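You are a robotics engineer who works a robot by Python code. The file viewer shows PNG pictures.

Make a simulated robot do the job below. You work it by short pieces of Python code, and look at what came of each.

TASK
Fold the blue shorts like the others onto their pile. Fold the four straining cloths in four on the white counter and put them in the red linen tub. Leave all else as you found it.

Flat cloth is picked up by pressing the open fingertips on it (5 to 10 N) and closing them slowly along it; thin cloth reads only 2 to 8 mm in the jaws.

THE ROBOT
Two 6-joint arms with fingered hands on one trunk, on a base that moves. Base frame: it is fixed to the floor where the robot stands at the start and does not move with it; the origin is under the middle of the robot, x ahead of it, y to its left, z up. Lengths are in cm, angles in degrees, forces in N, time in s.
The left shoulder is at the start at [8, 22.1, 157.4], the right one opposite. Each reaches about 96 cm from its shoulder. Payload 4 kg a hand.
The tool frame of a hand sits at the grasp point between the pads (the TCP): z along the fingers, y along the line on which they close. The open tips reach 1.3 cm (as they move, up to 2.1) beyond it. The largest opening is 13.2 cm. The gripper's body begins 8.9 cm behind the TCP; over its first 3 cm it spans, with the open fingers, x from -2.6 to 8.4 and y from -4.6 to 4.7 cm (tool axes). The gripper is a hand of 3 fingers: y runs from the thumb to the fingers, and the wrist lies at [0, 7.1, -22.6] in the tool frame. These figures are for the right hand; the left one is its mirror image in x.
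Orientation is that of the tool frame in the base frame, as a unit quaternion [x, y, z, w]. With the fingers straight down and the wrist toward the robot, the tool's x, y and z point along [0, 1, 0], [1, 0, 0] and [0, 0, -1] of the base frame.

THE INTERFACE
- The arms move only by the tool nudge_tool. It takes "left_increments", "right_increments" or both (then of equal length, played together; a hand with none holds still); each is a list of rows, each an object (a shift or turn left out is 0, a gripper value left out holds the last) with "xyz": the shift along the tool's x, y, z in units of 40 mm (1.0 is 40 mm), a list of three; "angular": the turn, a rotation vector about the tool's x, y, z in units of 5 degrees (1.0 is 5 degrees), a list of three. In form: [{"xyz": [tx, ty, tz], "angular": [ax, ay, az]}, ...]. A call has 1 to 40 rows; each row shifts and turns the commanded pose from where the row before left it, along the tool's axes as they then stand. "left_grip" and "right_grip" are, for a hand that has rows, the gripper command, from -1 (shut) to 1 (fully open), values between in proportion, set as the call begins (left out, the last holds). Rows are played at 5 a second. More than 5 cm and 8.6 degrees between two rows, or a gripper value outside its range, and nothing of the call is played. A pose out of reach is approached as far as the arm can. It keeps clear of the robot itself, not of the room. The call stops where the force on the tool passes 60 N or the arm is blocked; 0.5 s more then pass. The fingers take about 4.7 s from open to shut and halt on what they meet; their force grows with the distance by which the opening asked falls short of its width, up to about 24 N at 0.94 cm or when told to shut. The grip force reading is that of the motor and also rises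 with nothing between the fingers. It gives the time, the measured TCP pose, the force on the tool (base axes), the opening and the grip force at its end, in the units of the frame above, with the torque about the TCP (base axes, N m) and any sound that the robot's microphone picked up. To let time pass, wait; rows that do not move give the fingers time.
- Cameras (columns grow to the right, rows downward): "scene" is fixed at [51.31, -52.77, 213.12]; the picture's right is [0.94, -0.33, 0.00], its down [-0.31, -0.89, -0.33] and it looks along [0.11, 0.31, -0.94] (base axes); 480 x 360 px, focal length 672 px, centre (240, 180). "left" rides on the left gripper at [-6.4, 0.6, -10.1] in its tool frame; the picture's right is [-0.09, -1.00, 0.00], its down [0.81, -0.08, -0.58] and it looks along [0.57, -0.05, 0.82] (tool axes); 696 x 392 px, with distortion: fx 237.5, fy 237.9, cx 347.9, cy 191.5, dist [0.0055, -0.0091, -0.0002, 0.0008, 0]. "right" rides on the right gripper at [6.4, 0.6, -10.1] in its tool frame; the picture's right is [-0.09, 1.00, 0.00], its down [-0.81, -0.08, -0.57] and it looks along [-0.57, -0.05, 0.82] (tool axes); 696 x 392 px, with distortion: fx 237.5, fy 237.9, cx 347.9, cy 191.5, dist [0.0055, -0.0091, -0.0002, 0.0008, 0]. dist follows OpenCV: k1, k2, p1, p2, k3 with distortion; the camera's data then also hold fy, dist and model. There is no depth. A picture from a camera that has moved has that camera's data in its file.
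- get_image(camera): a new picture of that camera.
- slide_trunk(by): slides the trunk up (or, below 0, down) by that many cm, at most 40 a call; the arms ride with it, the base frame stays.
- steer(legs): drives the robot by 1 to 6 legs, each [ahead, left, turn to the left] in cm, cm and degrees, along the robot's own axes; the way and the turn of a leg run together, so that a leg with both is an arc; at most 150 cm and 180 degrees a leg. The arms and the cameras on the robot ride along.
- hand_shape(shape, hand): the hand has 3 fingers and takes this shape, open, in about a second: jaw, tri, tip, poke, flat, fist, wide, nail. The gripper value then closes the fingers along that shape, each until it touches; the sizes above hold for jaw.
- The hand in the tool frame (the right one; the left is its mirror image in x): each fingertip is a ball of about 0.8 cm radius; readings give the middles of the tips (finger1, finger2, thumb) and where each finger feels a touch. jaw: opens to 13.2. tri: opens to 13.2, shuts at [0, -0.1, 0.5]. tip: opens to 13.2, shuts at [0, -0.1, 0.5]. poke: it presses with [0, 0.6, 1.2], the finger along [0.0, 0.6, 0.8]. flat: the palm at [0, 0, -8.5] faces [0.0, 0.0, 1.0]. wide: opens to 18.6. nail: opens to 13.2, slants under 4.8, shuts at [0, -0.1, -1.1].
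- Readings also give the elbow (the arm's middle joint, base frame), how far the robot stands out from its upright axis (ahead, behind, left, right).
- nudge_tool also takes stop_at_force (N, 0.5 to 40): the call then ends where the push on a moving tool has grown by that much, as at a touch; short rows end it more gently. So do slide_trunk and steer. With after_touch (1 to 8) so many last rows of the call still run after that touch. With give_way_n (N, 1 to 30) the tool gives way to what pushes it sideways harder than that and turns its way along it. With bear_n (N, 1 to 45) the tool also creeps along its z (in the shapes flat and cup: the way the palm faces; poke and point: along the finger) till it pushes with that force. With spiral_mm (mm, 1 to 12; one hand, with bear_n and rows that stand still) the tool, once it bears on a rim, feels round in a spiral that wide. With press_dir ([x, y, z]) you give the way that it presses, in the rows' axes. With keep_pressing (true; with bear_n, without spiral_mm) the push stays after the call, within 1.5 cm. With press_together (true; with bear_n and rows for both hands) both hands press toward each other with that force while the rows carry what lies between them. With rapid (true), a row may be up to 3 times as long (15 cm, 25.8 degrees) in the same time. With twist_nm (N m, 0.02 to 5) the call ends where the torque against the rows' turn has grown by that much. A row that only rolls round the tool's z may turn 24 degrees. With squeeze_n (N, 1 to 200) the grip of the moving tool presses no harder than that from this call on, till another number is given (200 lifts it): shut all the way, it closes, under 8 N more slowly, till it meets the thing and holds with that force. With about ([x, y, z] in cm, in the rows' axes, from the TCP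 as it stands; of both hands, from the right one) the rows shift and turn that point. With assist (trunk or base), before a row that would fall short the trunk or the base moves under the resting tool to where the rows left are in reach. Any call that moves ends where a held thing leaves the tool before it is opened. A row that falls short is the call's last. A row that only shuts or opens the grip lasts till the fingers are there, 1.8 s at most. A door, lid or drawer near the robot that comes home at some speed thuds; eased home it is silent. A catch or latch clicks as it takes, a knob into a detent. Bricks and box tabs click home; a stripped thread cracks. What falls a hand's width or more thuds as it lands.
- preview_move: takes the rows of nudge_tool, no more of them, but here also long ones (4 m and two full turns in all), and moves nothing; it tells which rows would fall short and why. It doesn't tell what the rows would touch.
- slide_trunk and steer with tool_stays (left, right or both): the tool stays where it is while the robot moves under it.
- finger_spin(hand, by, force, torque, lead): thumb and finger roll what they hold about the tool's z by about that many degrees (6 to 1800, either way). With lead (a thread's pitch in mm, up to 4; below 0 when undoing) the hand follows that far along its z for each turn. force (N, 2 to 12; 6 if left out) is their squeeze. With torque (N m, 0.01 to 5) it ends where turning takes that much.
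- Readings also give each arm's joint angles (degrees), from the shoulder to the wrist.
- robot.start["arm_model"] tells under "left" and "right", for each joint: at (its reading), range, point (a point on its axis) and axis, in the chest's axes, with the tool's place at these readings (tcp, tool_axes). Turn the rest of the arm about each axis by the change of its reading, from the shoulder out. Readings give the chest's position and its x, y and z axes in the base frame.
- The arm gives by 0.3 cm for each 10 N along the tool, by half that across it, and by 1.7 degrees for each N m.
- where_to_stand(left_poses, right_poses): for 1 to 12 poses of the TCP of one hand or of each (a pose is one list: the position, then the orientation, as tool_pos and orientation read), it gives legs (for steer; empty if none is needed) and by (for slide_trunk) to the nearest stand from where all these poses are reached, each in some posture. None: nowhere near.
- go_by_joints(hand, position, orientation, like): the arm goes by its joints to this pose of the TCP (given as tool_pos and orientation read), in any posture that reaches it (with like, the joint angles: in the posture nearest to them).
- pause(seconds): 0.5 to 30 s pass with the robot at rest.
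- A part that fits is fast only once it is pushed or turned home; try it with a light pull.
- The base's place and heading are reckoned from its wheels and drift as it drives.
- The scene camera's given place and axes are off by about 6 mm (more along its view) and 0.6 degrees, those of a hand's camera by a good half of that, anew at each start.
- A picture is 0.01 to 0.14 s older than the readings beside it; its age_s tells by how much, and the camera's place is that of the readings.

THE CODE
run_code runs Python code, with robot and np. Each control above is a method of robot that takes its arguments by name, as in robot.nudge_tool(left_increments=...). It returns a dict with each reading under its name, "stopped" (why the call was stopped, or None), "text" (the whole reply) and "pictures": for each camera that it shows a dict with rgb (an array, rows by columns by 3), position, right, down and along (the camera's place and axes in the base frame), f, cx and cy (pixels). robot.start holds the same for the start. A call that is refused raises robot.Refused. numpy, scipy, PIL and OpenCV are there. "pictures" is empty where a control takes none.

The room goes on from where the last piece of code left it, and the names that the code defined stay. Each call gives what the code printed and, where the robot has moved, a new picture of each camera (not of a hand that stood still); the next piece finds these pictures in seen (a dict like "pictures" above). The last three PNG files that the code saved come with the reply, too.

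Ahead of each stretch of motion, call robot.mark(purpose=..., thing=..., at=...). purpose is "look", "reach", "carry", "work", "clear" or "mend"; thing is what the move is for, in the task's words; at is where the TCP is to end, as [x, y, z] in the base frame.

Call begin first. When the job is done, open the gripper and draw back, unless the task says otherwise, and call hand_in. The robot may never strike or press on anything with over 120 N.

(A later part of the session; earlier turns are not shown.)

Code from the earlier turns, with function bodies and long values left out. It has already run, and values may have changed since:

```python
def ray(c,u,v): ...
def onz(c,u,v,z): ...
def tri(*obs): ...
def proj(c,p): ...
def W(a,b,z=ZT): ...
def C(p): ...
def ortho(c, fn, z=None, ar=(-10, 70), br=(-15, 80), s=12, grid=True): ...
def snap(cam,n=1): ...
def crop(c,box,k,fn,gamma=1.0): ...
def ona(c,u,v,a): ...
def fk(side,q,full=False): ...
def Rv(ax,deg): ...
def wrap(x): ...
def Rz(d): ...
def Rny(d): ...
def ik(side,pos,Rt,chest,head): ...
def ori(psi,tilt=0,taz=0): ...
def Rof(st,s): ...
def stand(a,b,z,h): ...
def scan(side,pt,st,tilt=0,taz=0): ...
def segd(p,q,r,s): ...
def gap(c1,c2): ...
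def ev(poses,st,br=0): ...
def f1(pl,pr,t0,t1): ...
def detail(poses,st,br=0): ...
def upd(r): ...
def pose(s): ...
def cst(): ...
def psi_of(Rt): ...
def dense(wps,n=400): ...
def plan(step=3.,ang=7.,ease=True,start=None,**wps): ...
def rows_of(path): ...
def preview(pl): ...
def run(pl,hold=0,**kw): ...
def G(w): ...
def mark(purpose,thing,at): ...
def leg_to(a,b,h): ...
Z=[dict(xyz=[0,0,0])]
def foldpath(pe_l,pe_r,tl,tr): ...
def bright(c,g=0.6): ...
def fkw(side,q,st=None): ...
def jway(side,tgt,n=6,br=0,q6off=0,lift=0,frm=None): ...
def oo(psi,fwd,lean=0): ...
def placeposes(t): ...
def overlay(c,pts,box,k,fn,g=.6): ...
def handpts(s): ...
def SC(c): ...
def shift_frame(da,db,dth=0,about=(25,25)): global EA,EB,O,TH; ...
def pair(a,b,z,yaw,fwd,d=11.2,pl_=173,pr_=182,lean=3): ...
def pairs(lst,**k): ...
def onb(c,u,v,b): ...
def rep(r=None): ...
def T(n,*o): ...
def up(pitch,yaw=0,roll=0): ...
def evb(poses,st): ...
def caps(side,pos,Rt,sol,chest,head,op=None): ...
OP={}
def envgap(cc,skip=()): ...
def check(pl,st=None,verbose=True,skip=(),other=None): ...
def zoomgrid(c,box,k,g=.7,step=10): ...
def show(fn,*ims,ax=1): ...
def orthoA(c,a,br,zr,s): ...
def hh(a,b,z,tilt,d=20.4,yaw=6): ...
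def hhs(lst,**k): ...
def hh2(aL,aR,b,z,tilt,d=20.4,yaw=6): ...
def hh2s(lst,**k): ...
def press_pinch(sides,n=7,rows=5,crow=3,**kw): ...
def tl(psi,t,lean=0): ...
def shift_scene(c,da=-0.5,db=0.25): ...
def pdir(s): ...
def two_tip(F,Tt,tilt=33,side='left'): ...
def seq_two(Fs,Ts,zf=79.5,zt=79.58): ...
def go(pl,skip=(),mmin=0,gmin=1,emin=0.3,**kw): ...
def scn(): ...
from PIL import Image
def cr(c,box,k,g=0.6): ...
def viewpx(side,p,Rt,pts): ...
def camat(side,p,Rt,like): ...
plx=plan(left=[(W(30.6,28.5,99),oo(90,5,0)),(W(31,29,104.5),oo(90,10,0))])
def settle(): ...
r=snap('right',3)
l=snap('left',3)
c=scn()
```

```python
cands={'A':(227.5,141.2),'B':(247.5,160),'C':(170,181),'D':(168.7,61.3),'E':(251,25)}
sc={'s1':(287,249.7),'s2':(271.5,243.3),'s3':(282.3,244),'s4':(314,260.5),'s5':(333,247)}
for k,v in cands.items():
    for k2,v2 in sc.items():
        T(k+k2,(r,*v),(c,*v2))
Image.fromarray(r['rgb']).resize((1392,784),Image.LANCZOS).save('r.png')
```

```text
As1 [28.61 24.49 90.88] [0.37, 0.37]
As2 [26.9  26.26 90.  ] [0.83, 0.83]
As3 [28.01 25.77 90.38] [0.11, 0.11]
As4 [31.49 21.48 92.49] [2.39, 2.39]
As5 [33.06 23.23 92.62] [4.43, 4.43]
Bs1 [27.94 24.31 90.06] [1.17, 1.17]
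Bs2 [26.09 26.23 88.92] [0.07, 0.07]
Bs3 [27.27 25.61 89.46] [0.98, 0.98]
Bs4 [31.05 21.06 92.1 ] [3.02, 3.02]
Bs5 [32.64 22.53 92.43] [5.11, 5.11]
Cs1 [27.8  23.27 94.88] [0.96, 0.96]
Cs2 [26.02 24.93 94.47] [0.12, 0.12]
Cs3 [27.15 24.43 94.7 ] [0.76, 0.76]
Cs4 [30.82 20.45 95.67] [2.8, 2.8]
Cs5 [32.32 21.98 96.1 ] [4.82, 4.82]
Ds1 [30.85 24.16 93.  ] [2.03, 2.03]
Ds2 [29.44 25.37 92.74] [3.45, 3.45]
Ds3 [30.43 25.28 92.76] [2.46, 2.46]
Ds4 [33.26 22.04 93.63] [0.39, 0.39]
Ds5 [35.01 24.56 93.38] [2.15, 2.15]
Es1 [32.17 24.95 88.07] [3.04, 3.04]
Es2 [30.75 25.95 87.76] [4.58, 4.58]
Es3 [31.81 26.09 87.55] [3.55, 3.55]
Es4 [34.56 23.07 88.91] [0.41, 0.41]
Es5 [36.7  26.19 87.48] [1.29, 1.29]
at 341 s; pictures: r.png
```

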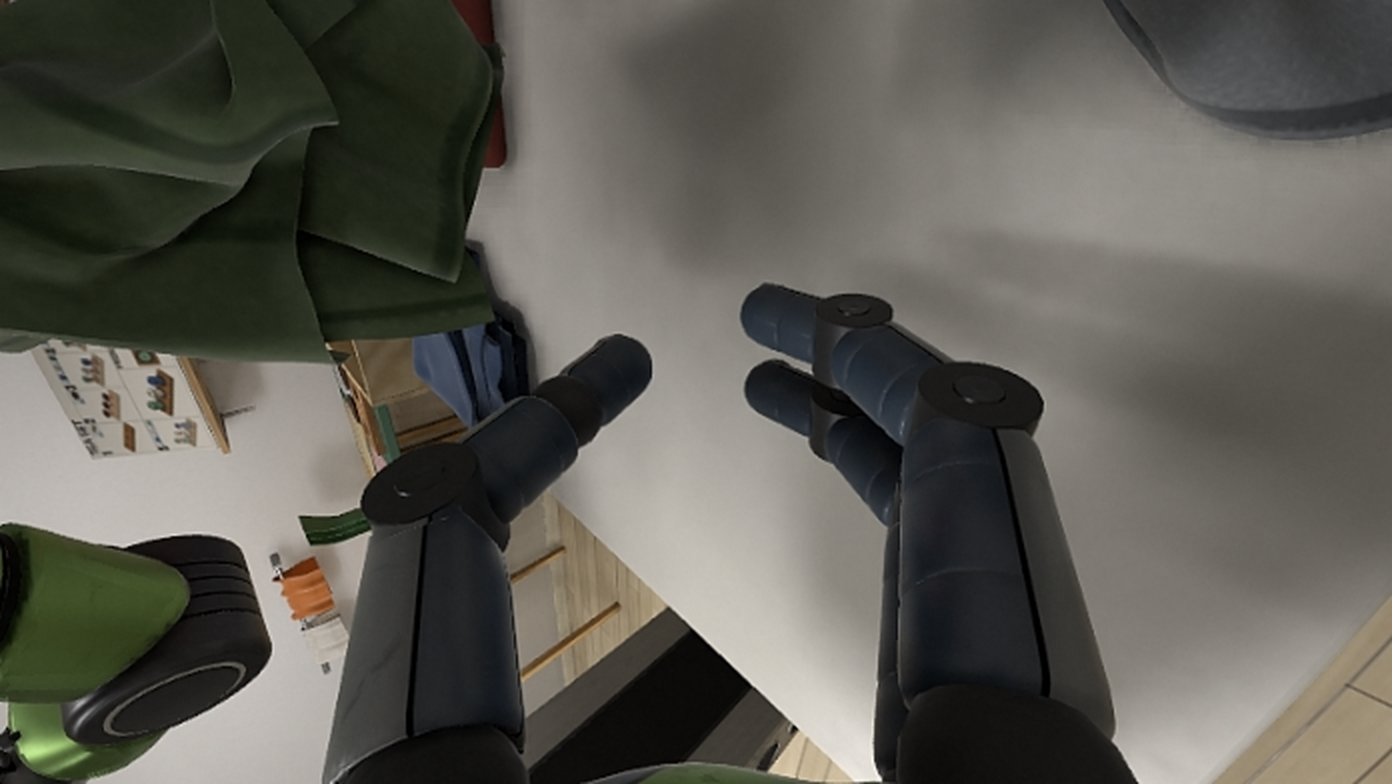

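```python
OP['right']=3.5
for t in (70,80,88):
    Rg=oo(-90,t,0)
    plx=plan(right=[(W(23,17,89.5),oo(-90,t*.5,25)),(W(21,23,89.9),oo(-90,t*.88,6)),(W(23.3,26.1,89.9),Rg)])
    print(t);check(plx,skip=())
    check(plan(start={'right':plx['right'][-1]},right=[(W(26.5,26.2,89.9),Rg)]))
```

```text
70
rows 12 margin {'right': (1.6, 10, 'j1')} jump {'right': 12} gap (12.6, 7) unreach [] 
   env {'right': (5.1, 'grey2', 5, 1)} qend {'right': [-13, -19, 0, 115, 52, -36, 49]}
rows 3 margin {'right': (4.7, 1, 'j1')} jump {'right': 2} gap (9.8, 3) unreach [] 
   env {'right': (9.6, 'table', 7, 1)} qend {'right': [-12, -14, 0, 112, 53, -37, 49]}
80
rows 13 margin {'right': (-0.7, 11, 'j1')} jump {'right': 12} gap (13.5, 7) unreach [] 
   env {'right': (5.1, 'grey2', 5, 1)} qend {'right': [-14, -20, 0, 110, 74, -28, 21]}
rows 3 margin {'right': (3.4, 1, 'j1')} jump {'right': 2} gap (11.8, 3) unreach [] 
   env {'right': (9.3, 'table', 2, 1)} qend {'right': [-12, -15, 0, 106, 72, -29, 22]}
88
rows 14 margin {'right': (-1.4, 12, 'j1')} jump {'right': 11} gap (13.6, 14) unreach [] 
   env {'right': (5.0, 'grey2', 5, 1)} qend {'right': [-14, -20, 0, 105, 97, -26, -7]}
rows 3 margin {'right': (3.6, 1, 'j1')} jump {'right': 2} gap (12.5, 3) unreach [] 
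   env {'right': (7.5, 'table', 2, 1)} qend {'right': [-12, -15, 0, 101, 95, -28, -5]}
at 341 s; pictures: none, as the robot has not moved
```

```python
Rg=oo(-90,80,18)
tg=W(26.6,26.2,89.9); pre=tg-3.5*Rg[:,2]
plx=plan(right=[(W(23.5,16.5,89.5),oo(-90,38,34)),(W(21.5,21.5,90.3),oo(-90,68,22)),(pre,Rg)])
mark('mend','green straining cloth',tg)
go(plx,right_grip=G(3.4),mmin=2)
r2=snap('right',3)
Image.fromarray(r2['rgb']).resize((1392,784),Image.LANCZOS).save('r.png')
for k,p in {'B':W(26.1,26.2,88.9),'A':W(28,25.8,90.4),'C':W(26,24.9,94.5)}.items(): print(k,proj(r2,p))
```

```text
rows 12 margin {'right': (5.2, 1, 'j5')} jump {'right': 8} gap (13.3, 12) unreach [] 
   env {'right': (5.1, 'grey2', 5, 1)} qend {'right': [4, -16, 0, 107, 84, -62, 12]}
l C [ 30.98  29.   104.48] psi 90 z [ 0.17  0.   -0.99] F [-0.6  0.4 -0.6] w 0.0 gf 10.4 q [-22.6, 38.4, 0.0, 93.3, 33.8, -103.2, 125.6]
r C [23.28 25.16 90.5 ] psi -72 z [ 0.94  0.31 -0.17] F [-0.5 -1.2 -1.8] w 3.43 gf 0.0 q [2.7, -16.3, 0.0, 107.9, 82.7, -61.5, 13.3]
t 343.9 chest [-30.92  34.99 133.98] head 0.1
B [[349.04 168.52]]
A [[360.13 131.83]]
C [[358.6   77.12]]
at 344 s; pictures: scene, right, r.png
```

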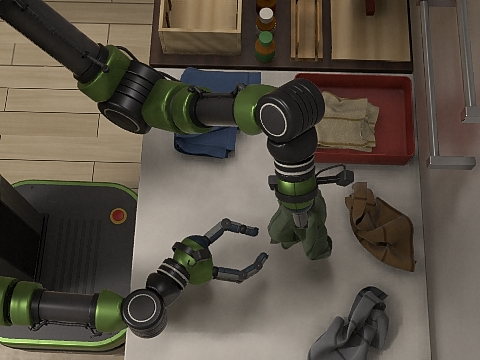

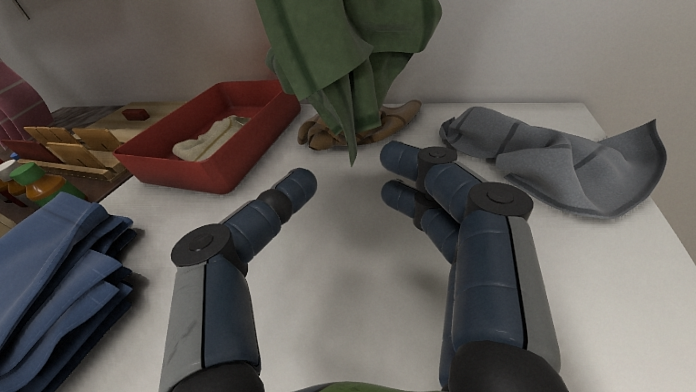

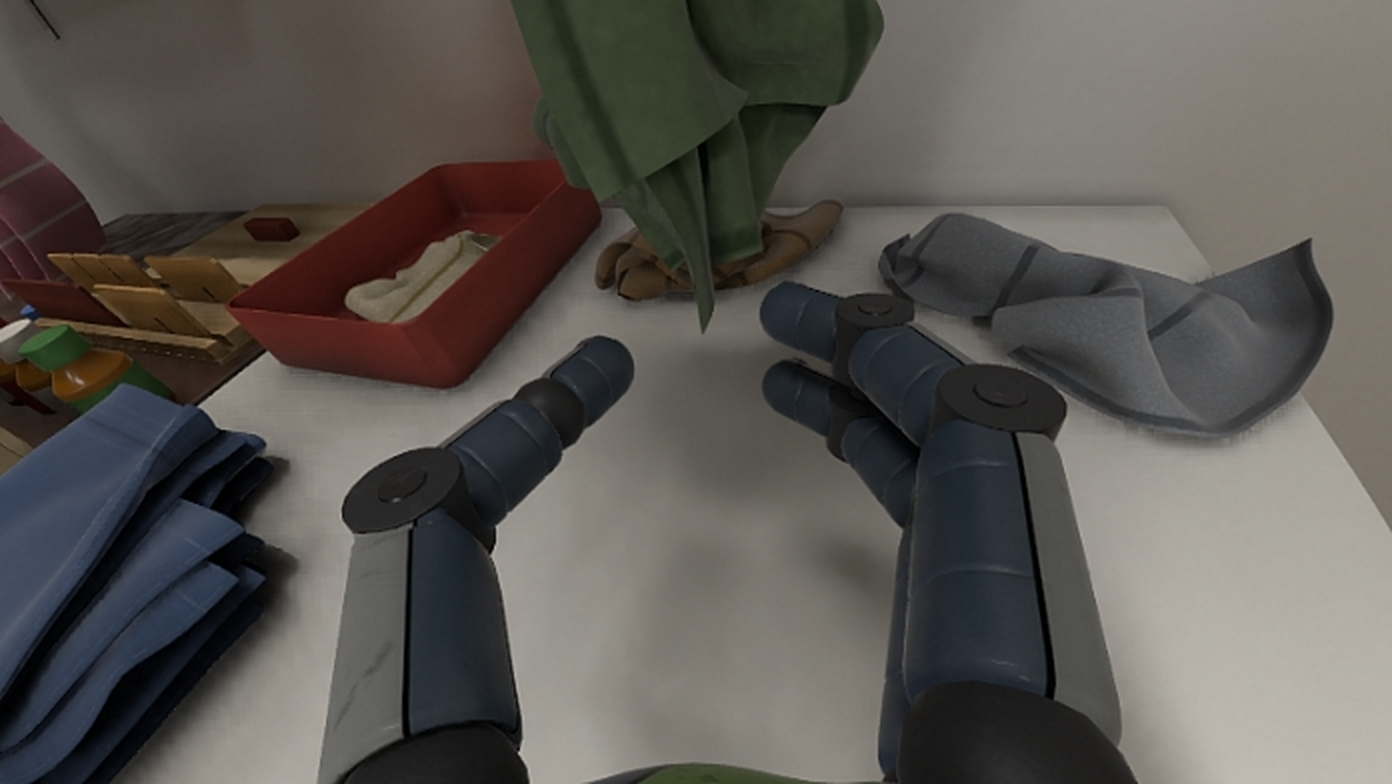

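```python
B=T('B',(r,247.5,160),(r2,351.7,167))
T('A',(r,227.5,141.2),(r2,354,131));T('A2',(r,227.5,141.2),(r2,381,126))
T('C',(r,170,181),(r2,302,100));T('C2',(r,170,181),(r2,374,47))
cr(r2,(270,20,450,200),6).save('r.png')
```

```text
B [26.11 26.   89.01] [0.02, 0.02]
A [27.87 26.12 90.37] [0.15, 0.15]
A2 [28.22 24.49 90.76] [0.03, 0.03]
C [25.09 27.56 94.04] [0.14, 0.14]
C2 [26.57 24.18 95.04] [0.46, 0.46]
at 344 s; pictures: r.png
```

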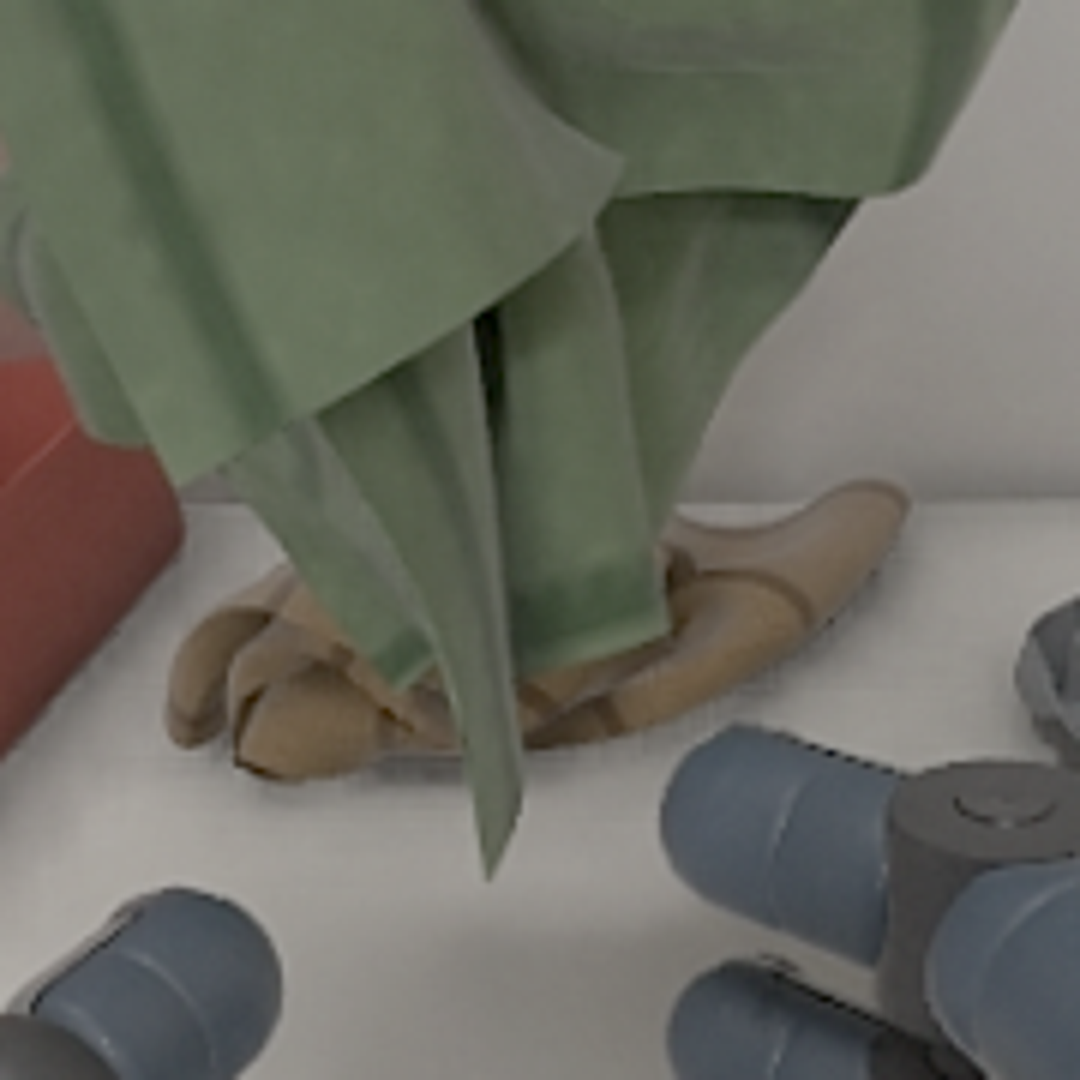

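```python
tg=W(26.8,26.15,90.3)
plx=plan(step=1.5,right=[(tg,Rg)])
go(plx,right_grip=G(2.4))
r0=upd(robot.nudge_tool(right_increments=Z*2,right_grip=-1,squeeze_n=14));rep(r0)
print(r0['right_fingertips'])
OP['right']=0.3
r2=snap('right',3)
cr(r2,(250,20,470,240),5).save('r.png')
```

```text
rows 4 margin {'right': (7.0, 1, 'j1')} jump {'right': 2} gap (12.0, 4) unreach [] 
   env {'right': (9.6, 'table', 2, 3)} qend {'right': [1, -11, 0, 102, 83, -60, 13]}
l C [ 30.99  29.01 104.46] psi 90 z [ 0.17  0.   -0.99] F [-0.7  0.4 -0.7] w 0.0 gf 10.0 q [-22.6, 38.3, 0.0, 93.4, 33.8, -103.2, 125.6]
r C [26.84 26.15 90.29] psi -72 z [ 0.94  0.31 -0.16] F [-0.8 -1.  -1.7] w 2.46 gf 0.0 q [0.7, -11.0, 0.0, 102.6, 83.4, -59.4, 13.2]
t 345.5 chest [-30.88  34.98 133.98] head 0.1
l C [ 30.97  29.01 104.46] psi 90 z [ 0.17  0.   -0.99] F [-0.7  0.4 -0.9] w 0.0 gf 10.0 q [-22.6, 38.3, 0.0, 93.4, 33.8, -103.2, 125.6]
r C [26.83 26.16 90.29] psi -72 z [ 0.94  0.31 -0.16] F [-0.9 -1.1 -2. ] w 0.0 gf 13.9 q [0.6, -11.0, 0.0, 102.6, 83.3, -59.4, 13.3]
t 347.6 chest [-30.89  34.99 133.98] head 0.1
[[1.21, 0.21, 0.64], [-1.17, 0.28, 0.66], [0.03, -0.84, 0.53]]
at 348 s; pictures: scene, right, r.png
```

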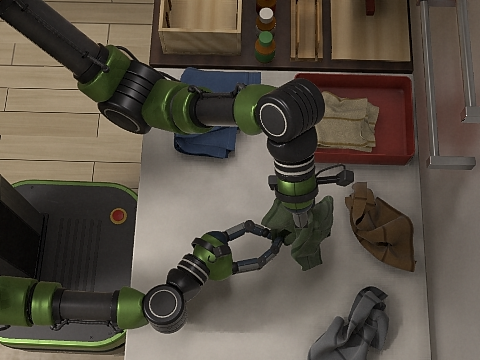

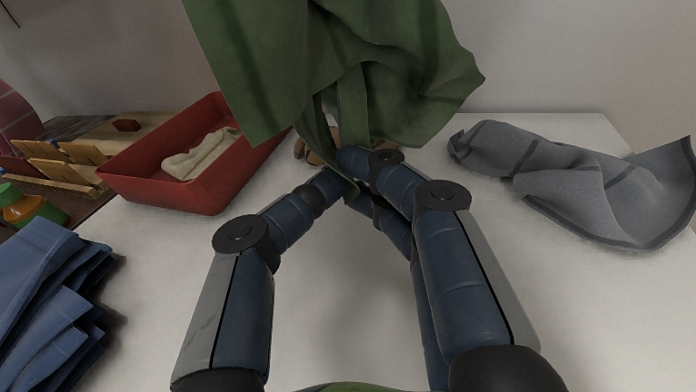

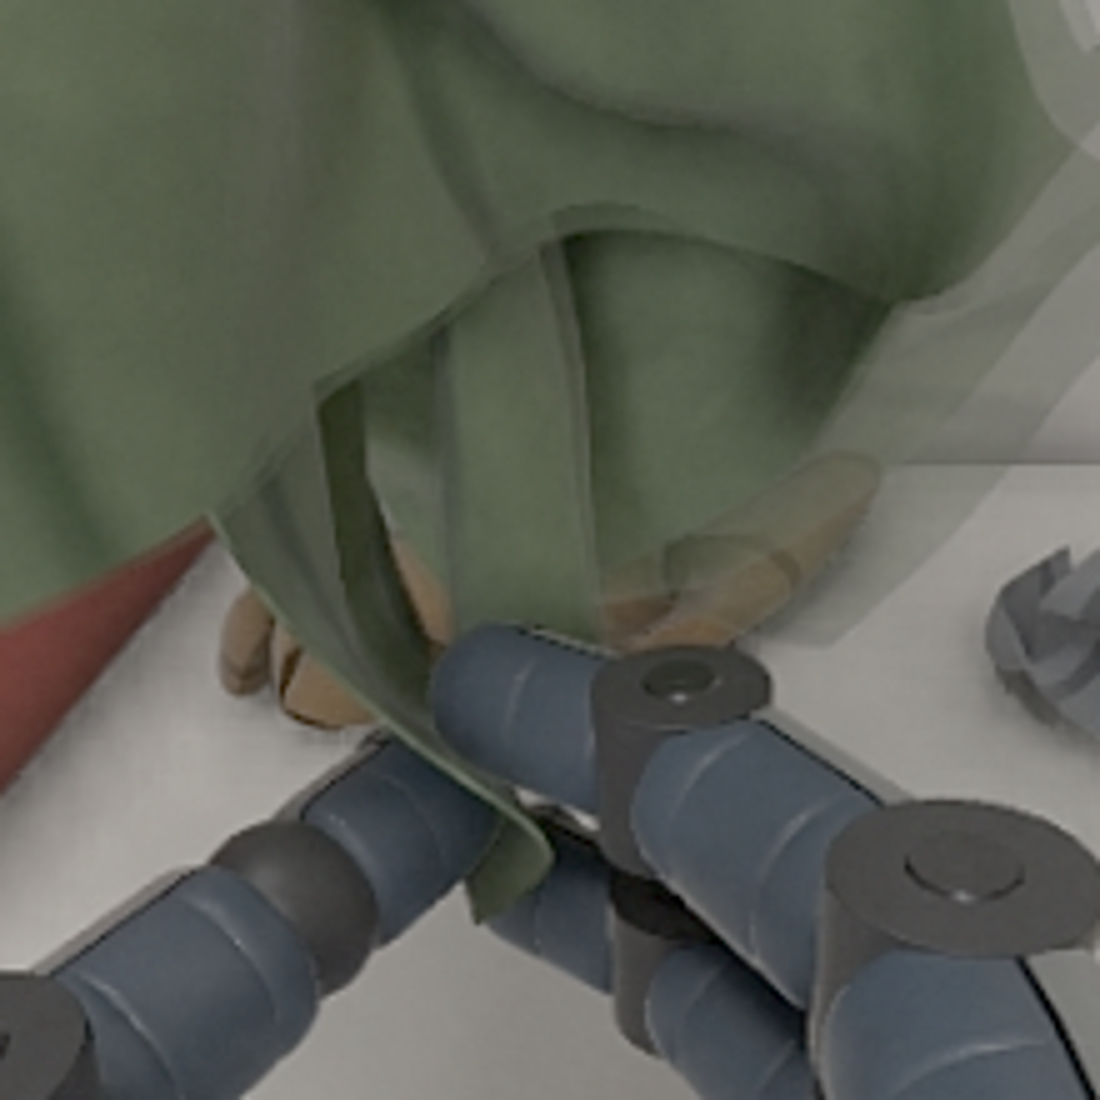

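```python
RRh=hh(28,30,113,78)[1][1]
from scipy.spatial.transform import Rotation as Rot, Slerp
def mixR(A,B,t): return Slerp([0,1],Rot.from_matrix([A,B]))(t).as_matrix()
OP['left']=3.4
p1=plan(right=[(W(27,23.5,94.5),mixR(Rg,RRh,.2)),(W(27.3,21.5,100),mixR(Rg,RRh,.45))],left=[(W(32,31.5,103),oo(90,16,-6)),(W(33,33.5,101),oo(90,24,-12))])
check(p1)
st={s:p1[s][-1] for s in p1}
RLg=oo(90,78,-20)
p2=plan(start=st,right=[(W(27.6,20.5,104),mixR(Rg,RRh,.65)),(W(28,20,109.5),mixR(Rg,RRh,.88)),(W(28,20,113),RRh)],
        left=[(W(30,36,103),oo(90,36,-16)),(W(23,34,98),oo(90,60,-22)),(W(19,27.5,91),RLg)])
check(p2)
```

```text
rows 8 margin {'right': (11.3, 1, 'j1'), 'left': (13.5, 1, 'j5')} jump {'right': 6, 'left': 3} gap (7.2, 8) unreach [] 
   env {'right': (10.3, 'table', 2, 1), 'left': (14.8, 'pile', 0, 8)} qend {'right': [4, -6, 0, 125, 43, -81, 21], 'left': [-14, 26, 0, 101, 45, -90, 108]}
rows 11 margin {'right': (5.3, 11, 'j5'), 'left': (7.1, 10, 'j1')} jump {'right': 6, 'left': 12} gap (7.2, 0) unreach [] 
   env {'right': (17.2, 'table', 0, 11), 'left': (8.3, 'pile', 1, 11)} qend {'right': [-8, 9, 0, 139, 0, -110, 3], 'left': [-33, -15, 0, 108, 72, -29, 28]}
at 348 s; pictures: none, as the robot has not moved
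```

```python
mark('mend','green straining cloth',W(28,20,113))
go(p1)
p2=plan(right=[(W(27.6,20.5,104),mixR(Rg,RRh,.65)),(W(28,20,109.5),mixR(Rg,RRh,.88)),(W(28.5,20,113),RRh)],
        left=[(W(30,36,103),oo(90,36,-16)),(W(23,35,98),oo(90,60,-24)),(W(19,30,92),oo(90,78,-26))])
r0=upd(robot.nudge_tool(left_increments=Z*3,left_grip=G(3.4)));rep(r0)
go(p2,hold=2)
settle()
r=snap('right',3); l=snap('left',3); c=scn()
Image.fromarray(l['rgb']).resize((1392,784),Image.LANCZOS).save('l.png')
```

```text
rows 8 margin {'right': (11.3, 1, 'j1'), 'left': (13.5, 1, 'j5')} jump {'right': 6, 'left': 3} gap (7.2, 8) unreach [] 
   env {'right': (10.3, 'table', 2, 1), 'left': (14.8, 'pile', 0, 8)} qend {'right': [4, -6, 0, 125, 43, -81, 21], 'left': [-14, 26, 0, 101, 45, -90, 108]}
l C [ 33.06  33.54 101.07] psi 85 z [ 0.4  -0.21 -0.89] F [-0.8  0.1 -0.1] w 0.0 gf 9.5 q [-14.0, 25.8, 0.0, 102.3, 44.5, -90.0, 108.4]
r C [ 27.24  21.51 100.02] psi -66 z [ 0.95  0.23 -0.22] F [-0.2 -0.8 -1.7] w 0.0 gf 14.1 q [3.1, -6.6, 0.0, 125.4, 43.1, -81.1, 21.2]
t 350.8 chest [-30.91  35.03 133.98] head 0.1
l C [ 33.06  33.53 101.06] psi 85 z [ 0.4  -0.21 -0.89] F [-0.6  0.4 -0.1] w 3.51 gf 0.1 q [-14.0, 25.8, 0.0, 102.3, 44.5, -90.0, 108.4]
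r C [ 27.26  21.52 100.03] psi -66 z [ 0.95  0.23 -0.22] F [-0.5 -0.8 -1.5] w 0.0 gf 14.2 q [3.1, -6.6, 0.0, 125.4, 43.1, -81.1, 21.3]
t 352.4 chest [-30.9   35.02 133.98] head 0.1
rows 11 margin {'right': (5.5, 11, 'j5'), 'left': (6.2, 11, 'j1')} jump {'right': 6, 'left': 13} gap (7.3, 0) unreach [] 
   env {'right': (17.1, 'table', 0, 11), 'left': (7.4, 'pile', 2, 11)} qend {'right': [-8, 10, 0, 138, 0, -109, 2], 'left': [-23, -16, 0, 110, 79, -44, 22]}
l C [19.05 29.94 92.  ] psi 65 z [ 0.88 -0.43 -0.19] F [-0.9  1.9 -1.2] w 3.51 gf 0.1 q [-23.4, -16.3, 0.0, 110.5, 78.4, -43.6, 22.1]
r C [ 28.5   19.97 113.07] psi 0 z [ 0.97  0.1  -0.21] F [-0.1 -1.6 -1.7] w 0.0 gf 13.7 q [-8.8, 10.0, 0.0, 138.2, -0.9, -110.3, 2.7]
t 356.1 chest [-30.99  35.06 133.98] head 0.1
at 359 s; pictures: scene, right, left, l.png
```

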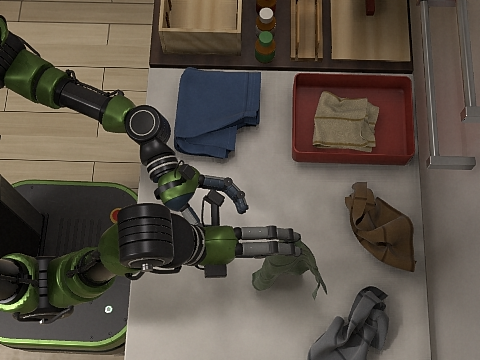

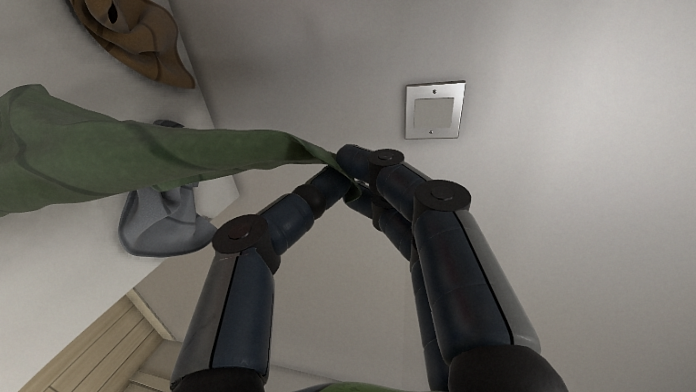

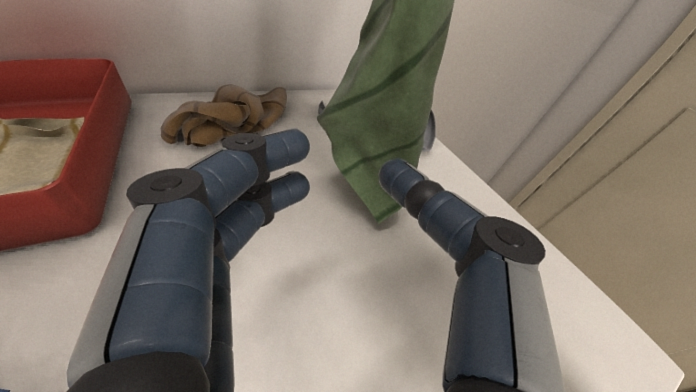

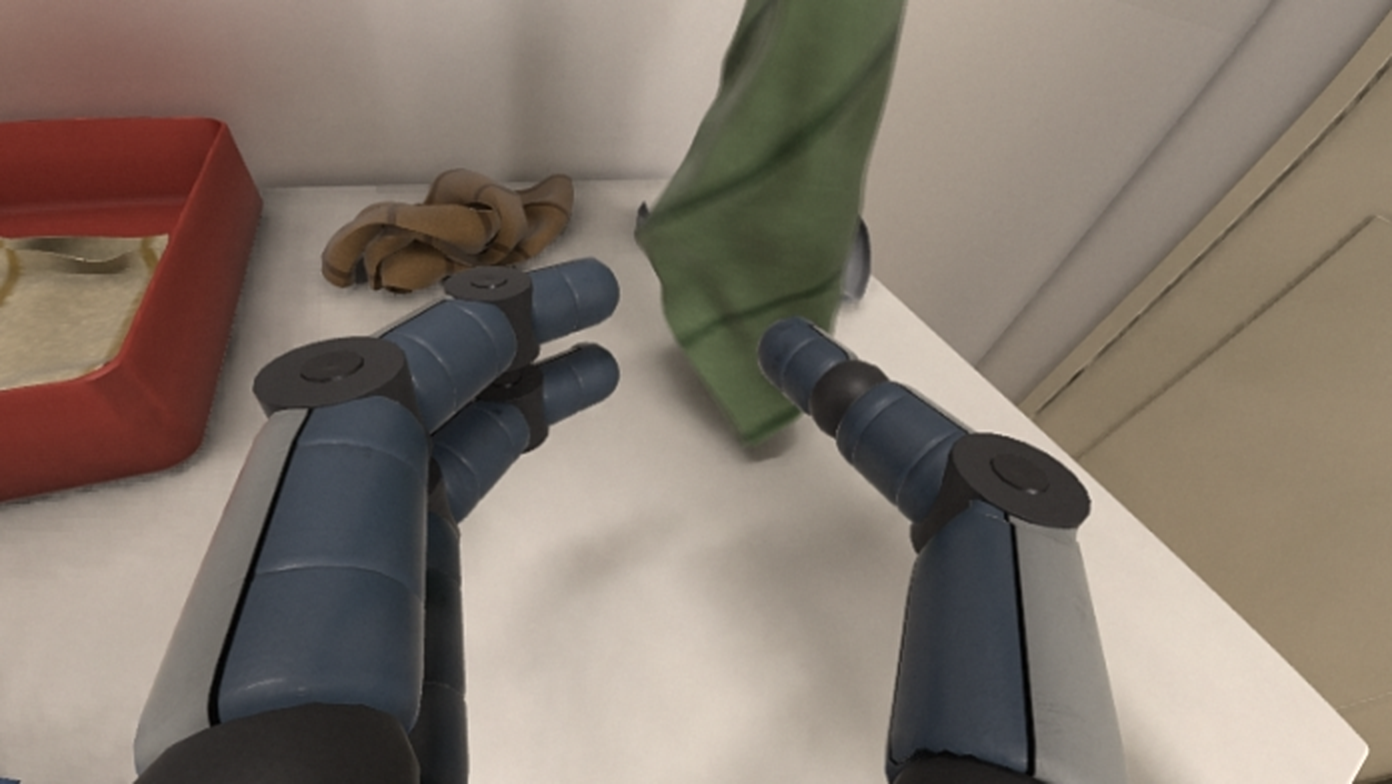

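```python
settle()
r=snap('right',3); l=snap('left',3); c=scn()
cr(l,(290,0,470,240),5).save('l.png')
cr(c,(235,220,345,310),11).save('s.png')
cr(r,(0,60,380,260),4).save('r.png')
```

```text
at 359 s; pictures: l.png, s.png, r.png
```

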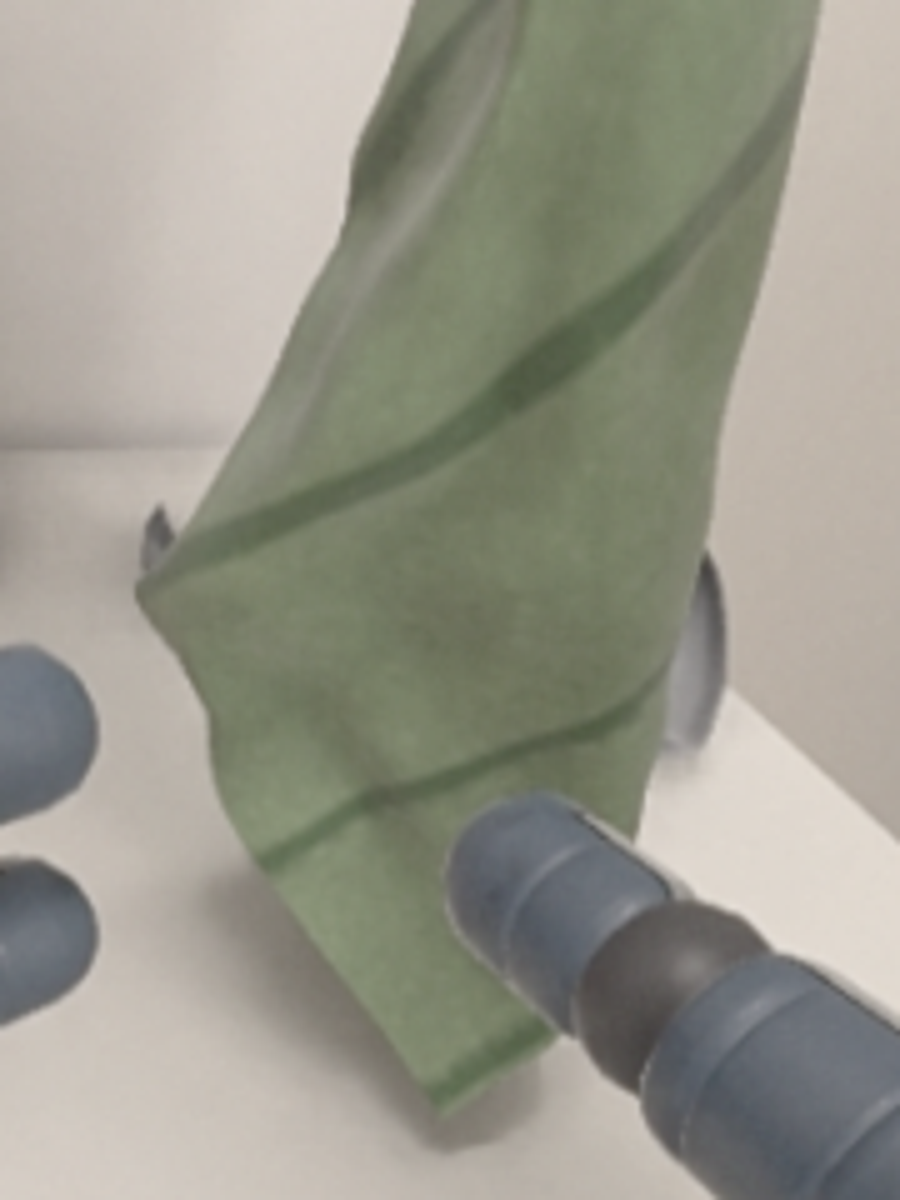

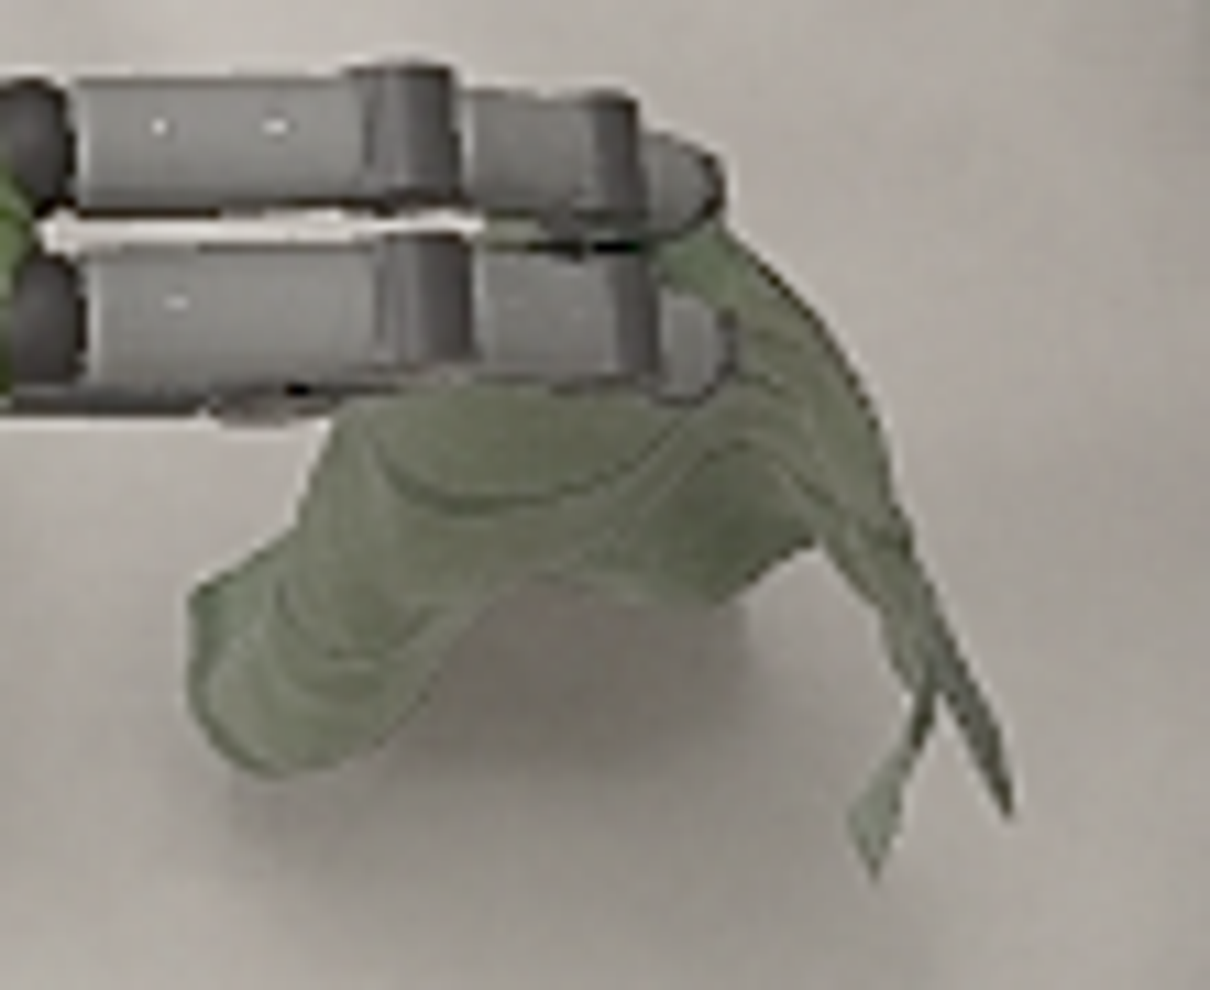

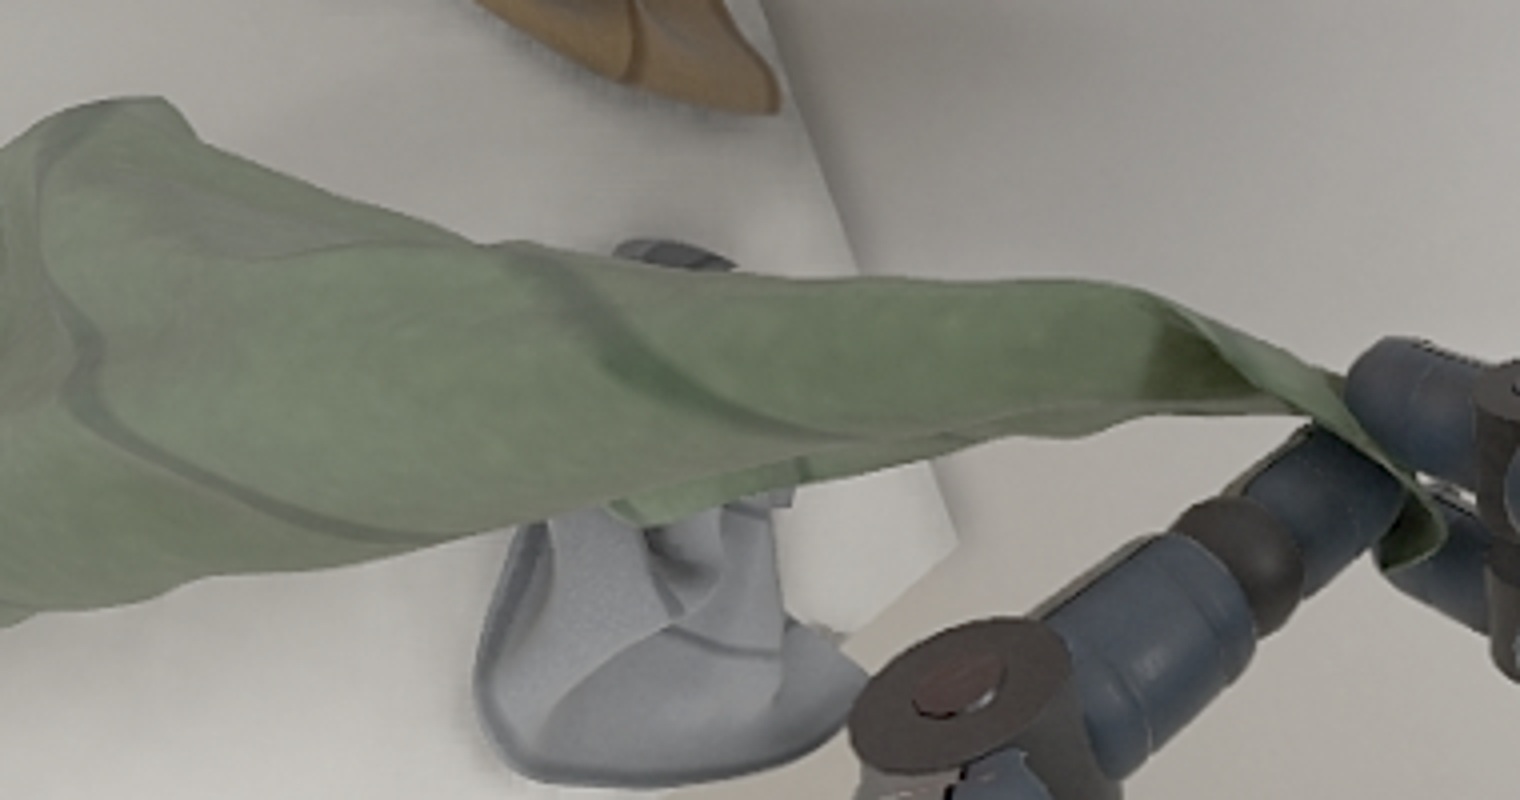

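```python
T('Cc',(c,235+1010/11,220+815/11),(r,160,191)); T('Cd',(c,235+875/11,220+880/11),(r,160,191))
for pos in [(31,24,113),(34,24,113),(31,28,113)]:
  for psi,fw,le in [(-110,35,0),(-120,35,0),(-120,50,0),(-130,35,0),(-120,35,15),(-100,60,0),(-140,45,0)]:
    Rt=oo(psi,fw,le)
    plx=plan(right=[(W(*pos),Rt)])
    print(pos,psi,fw,le,check(plx,verbose=False),len(plx['right']))
```

```text
Cc [35.47 15.83 91.02] [0.92, 0.92]
Cd [34.01 15.42 91.71] [0.25, 0.25]
(31, 24, 113) -110 35 0 (-0.4, 13.7, []) 20
(31, 24, 113) -120 35 0 (1.5, 13.9, []) 21
(31, 24, 113) -120 50 0 (4.5, 15.1, []) 20
(31, 24, 113) -130 35 0 (3.1, 14.1, []) 22
(31, 24, 113) -120 35 15 (-2.6, 15.0, []) 22
(31, 24, 113) -100 60 0 (4.8, 15.1, []) 17
(31, 24, 113) -140 45 0 (5.0, 15.1, []) 23
(34, 24, 113) -110 35 0 (0.2, 13.3, []) 20
(34, 24, 113) -120 35 0 (2.0, 13.4, []) 21
(34, 24, 113) -120 50 0 (4.7, 15.1, []) 20
(34, 24, 113) -130 35 0 (3.4, 13.5, []) 22
(34, 24, 113) -120 35 15 (-2.0, 14.6, []) 22
(34, 24, 113) -100 60 0 (5.0, 15.1, []) 17
(34, 24, 113) -140 45 0 (5.0, 15.1, []) 23
(31, 28, 113) -110 35 0 (-0.0, 12.3, []) 20
(31, 28, 113) -120 35 0 (1.8, 12.6, []) 21
(31, 28, 113) -120 50 0 (4.6, 14.6, []) 20
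(31, 28, 113) -130 35 0 (3.2, 12.7, []) 22
(31, 28, 113) -120 35 15 (-2.2, 14.1, []) 22
(31, 28, 113) -100 60 0 (4.9, 14.3, []) 17
(31, 28, 113) -140 45 0 (5.0, 14.4, []) 23
at 359 s; pictures: none, as the robot has not moved
```

```python
def yawt(yaw,t): return ori(yaw,t,yaw)
for pos in [(30,20,113.5),(30,26,113.5),(34,22,113.5),(26,22,113.5)]:
  for yaw in (-80,-100,-115):
    out=[]
    for t in (45,60,75):
        plx=plan(right=[(W(*pos),yawt(yaw*f,78+(t-78)*f)) for f in (.33,.66,1)])
        m=check(plx,verbose=False);so=ik('right',*plx['right'][-1],*cst())
        out.append((t,m,[round(x[1]) for x in so]))
    print(pos,yaw,out)
```

```text
(30, 20, 113.5) -80 [(45, (-25.3, 8.3, []), [-25, -25]), (60, (-20.9, 7.8, []), [-21, -21]), (75, (-14.9, 7.0, []), [-15, -15])]
(30, 20, 113.5) -100 [(45, (-23.2, 8.1, []), [-22, -22]), (60, (-20.6, 7.7, []), [-21, -21]), (75, (-18.1, 7.0, []), [-18, -18])]
(30, 20, 113.5) -115 [(45, (-22.4, 8.0, []), [-19, -19]), (60, (-20.0, 7.7, []), [-20, -20]), (75, (-18.7, 7.0, []), [-19, -19])]
(30, 26, 113.5) -80 [(45, (-23.1, 7.4, []), [-23, -23]), (60, (-19.6, 7.1, []), [-20, -20]), (75, (-14.9, 6.8, []), [-15, -15])]
(30, 26, 113.5) -100 [(45, (-21.4, 7.2, []), [-19, -19]), (60, (-18.7, 7.1, []), [-19, -19]), (75, (-16.9, 6.8, []), [-17, -17])]
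(30, 26, 113.5) -115 [(45, (-20.7, 7.2, []), [-16, -16]), (60, (-18.3, 7.1, []), [-17, -17]), (75, (-16.8, 6.8, []), [-15, -15])]
(34, 22, 113.5) -80 [(45, (-19.5, 8.2, []), [-19, -19]), (60, (-15.5, 7.8, []), [-16, -16]), (75, (-10.4, 6.9, []), [-10, -10])]
(34, 22, 113.5) -100 [(45, (-17.7, 8.0, []), [-15, -15]), (60, (-14.3, 7.6, []), [-14, -14]), (75, (-11.6, 6.8, []), [-11, -11])]
(34, 22, 113.5) -115 [(45, (-16.8, 7.9, []), [-12, -12]), (60, (-13.8, 7.6, []), [-11, -11]), (75, (-11.4, 6.8, []), [-6, -6])]
(26, 22, 113.5) -80 [(45, (-29.4, 7.8, []), [-29, -29]), (60, (-25.2, 7.4, []), [-25, -25]), (75, (-19.1, 6.9, []), [-19, -19])]
(26, 22, 113.5) -100 [(45, (-27.4, 7.6, []), [-26, -26]), (60, (-25.4, 7.3, []), [-25, -25]), (75, (-23.1, 6.8, []), [-23, -23])]
(26, 22, 113.5) -115 [(45, (-26.6, 7.5, []), [-24, -24]), (60, (-25.1, 7.3, []), [-25, -25]), (75, (-24.8, 6.7, []), [-25, -25])]
at 359 s; pictures: none, as the robot has not moved
```

```python
ch,hd=cst()
for dz in (10,16,22):
  stt=(ch+np.array([0,0,dz]),hd)
  for pos in [(32,24,113.5),(36,24,113.5)]:
    for yaw in (-95,-115):
        out=[]
        for t in (50,65,78):
            plx=plan(right=[(W(*pos),yawt(yaw*f,78+(t-78)*f)) for f in (.33,.66,1)])
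            m=check(plx,st=stt,verbose=False)
            out.append((t,m))
        print(dz,pos,yaw,out)
  print('left',[ [ (round(x[1]),np.round(x[0]).astype(int).tolist()) for x in ik('left',W(a,b,91),oo(90,78,-15),*stt)][:1] for a,b in [(20,22),(26,20)]])
```

```text
10 (32, 24, 113.5) -95 [(50, (-8.0, 14.0, [])), (65, (-5.7, 12.9, [])), (78, (-3.5, 11.8, []))]
10 (32, 24, 113.5) -115 [(50, (-7.3, 13.7, [])), (65, (-5.2, 12.7, [])), (78, (-3.5, 11.8, [('r', 18), ('r', 19)]))]
10 (36, 24, 113.5) -95 [(50, (-2.9, 13.9, [])), (65, (0.3, 12.9, [])), (78, (3.2, 11.8, []))]
10 (36, 24, 113.5) -115 [(50, (-2.0, 13.6, [])), (65, (0.7, 12.7, [('r', 18), ('r', 19)])), (78, (3.2, 11.8, [('r', 16), ('r', 17), ('r', 18), ('r', 19)]))]
left [[(17, [-43, -5, 0, 82, 115, -14, -17])], [(26, [-40, 4, 0, 72, 112, -17, -15])]]
16 (32, 24, 113.5) -95 [(50, (-0.5, 14.0, [])), (65, (1.8, 13.3, [])), (78, (4.1, 12.6, []))]
16 (32, 24, 113.5) -115 [(50, (0.1, 13.8, [])), (65, (2.2, 13.1, [])), (78, (4.1, 12.5, [('r', 17), ('r', 18), ('r', 19)]))]
16 (36, 24, 113.5) -95 [(50, (4.5, 15.1, [])), (65, (7.7, 14.8, [])), (78, (10.7, 14.4, [('r', 15), ('r', 16)]))]
16 (36, 24, 113.5) -115 [(50, (5.4, 14.9, [])), (65, (8.1, 14.6, [('r', 17), ('r', 18), ('r', 19)])), (78, (10.6, 14.2, [('r', 15), ('r', 16), ('r', 17), ('r', 18), ('r', 19)]))]
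left [[(21, [-43, -1, 0, 67, 143, -21, -47])], [(26, [-40, 9, 0, 54, 138, -25, -43])]]
22 (32, 24, 113.5) -95 [(50, (7.7, 14.0, [])), (65, (10.3, 13.3, [])), (78, (12.8, 12.6, [('r', 16)]))]
22 (32, 24, 113.5) -115 [(50, (8.4, 13.8, [])), (65, (10.2, 13.1, [('r', 18), ('r', 19)])), (78, (12.4, 12.5, [('r', 16), ('r', 17), ('r', 18), ('r', 19)]))]
22 (36, 24, 113.5) -95 [(50, (12.9, 15.1, [])), (65, (11.9, 14.8, [('r', 16)])), (78, (15.0, 14.4, [('r', 14), ('r', 15), ('r', 16)]))]
22 (36, 24, 113.5) -115 [(50, (6.1, 14.9, [('r', 19)])), (65, (-1.2, 14.6, [('r', 16), ('r', 17), ('r', 18), ('r', 19)])), (78, (14.7, 14.2, [('r', 14), ('r', 15), ('r', 16), ('r', 17), ('r', 18), ('r', 19)]))]
left [[(7, [-43, 7, 0, 44, 157, -33, -62])], []]
at 359 s; pictures: none, as the robot has not moved
```

```python
mark('mend','green straining cloth',W(35,25,114))
r0=upd(robot.slide_trunk(by=16,tool_stays='both'));rep(r0)
plx=plan(right=[(W(28.5+6.5*f,20+5*f,113+1.2*min(1,2*f)),yawt(-108*f,78+(56-78)*f)) for f in (.33,.66,1)],
         left=[(W(19,30+2*f,92+f),oo(90,78-12*f,-26+6*f)) for f in (.33,.66,1)])
go(plx,hold=3,mmin=2)
for i in range(3): settle()
r=snap('right',2); l=snap('left',2); c=scn()
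Image.fromarray(l['rgb']).resize((1392,784),Image.LANCZOS).save('l.png')
```

```text
l C [19.02 30.   92.  ] psi 64 z [ 0.88 -0.44 -0.19] F [-1.   1.9 -1.8] w 3.51 gf 0.1 q [-23.0, -9.8, 0.0, 77.4, 106.0, -45.7, -16.1]
r C [ 28.53  19.94 112.96] psi -0 z [ 0.97  0.1  -0.21] F [-0.2 -0.3 -1.9] w 0.0 gf 14.1 q [-8.7, -6.5, 0.0, 124.3, -0.8, -79.9, 3.1]
t 361.7 chest [-31.01  35.04 149.77] head 0.1
rows 18 margin {'right': (1.1, 12, 'j5'), 'left': (9.0, 18, 'j1')} jump {'right': 9, 'left': 2} gap (13.4, 6) unreach [] 
   env {'right': (7.3, 'rail2', 3, 18), 'left': (7.4, 'pile', 2, 1)} qend {'right': [-22, 58, 0, 38, -13, -106, 128], 'left': [-24, -13, 0, 89, 89, -38, 14]}
NOT RUN
at 362 s; pictures: scene, l.png
```

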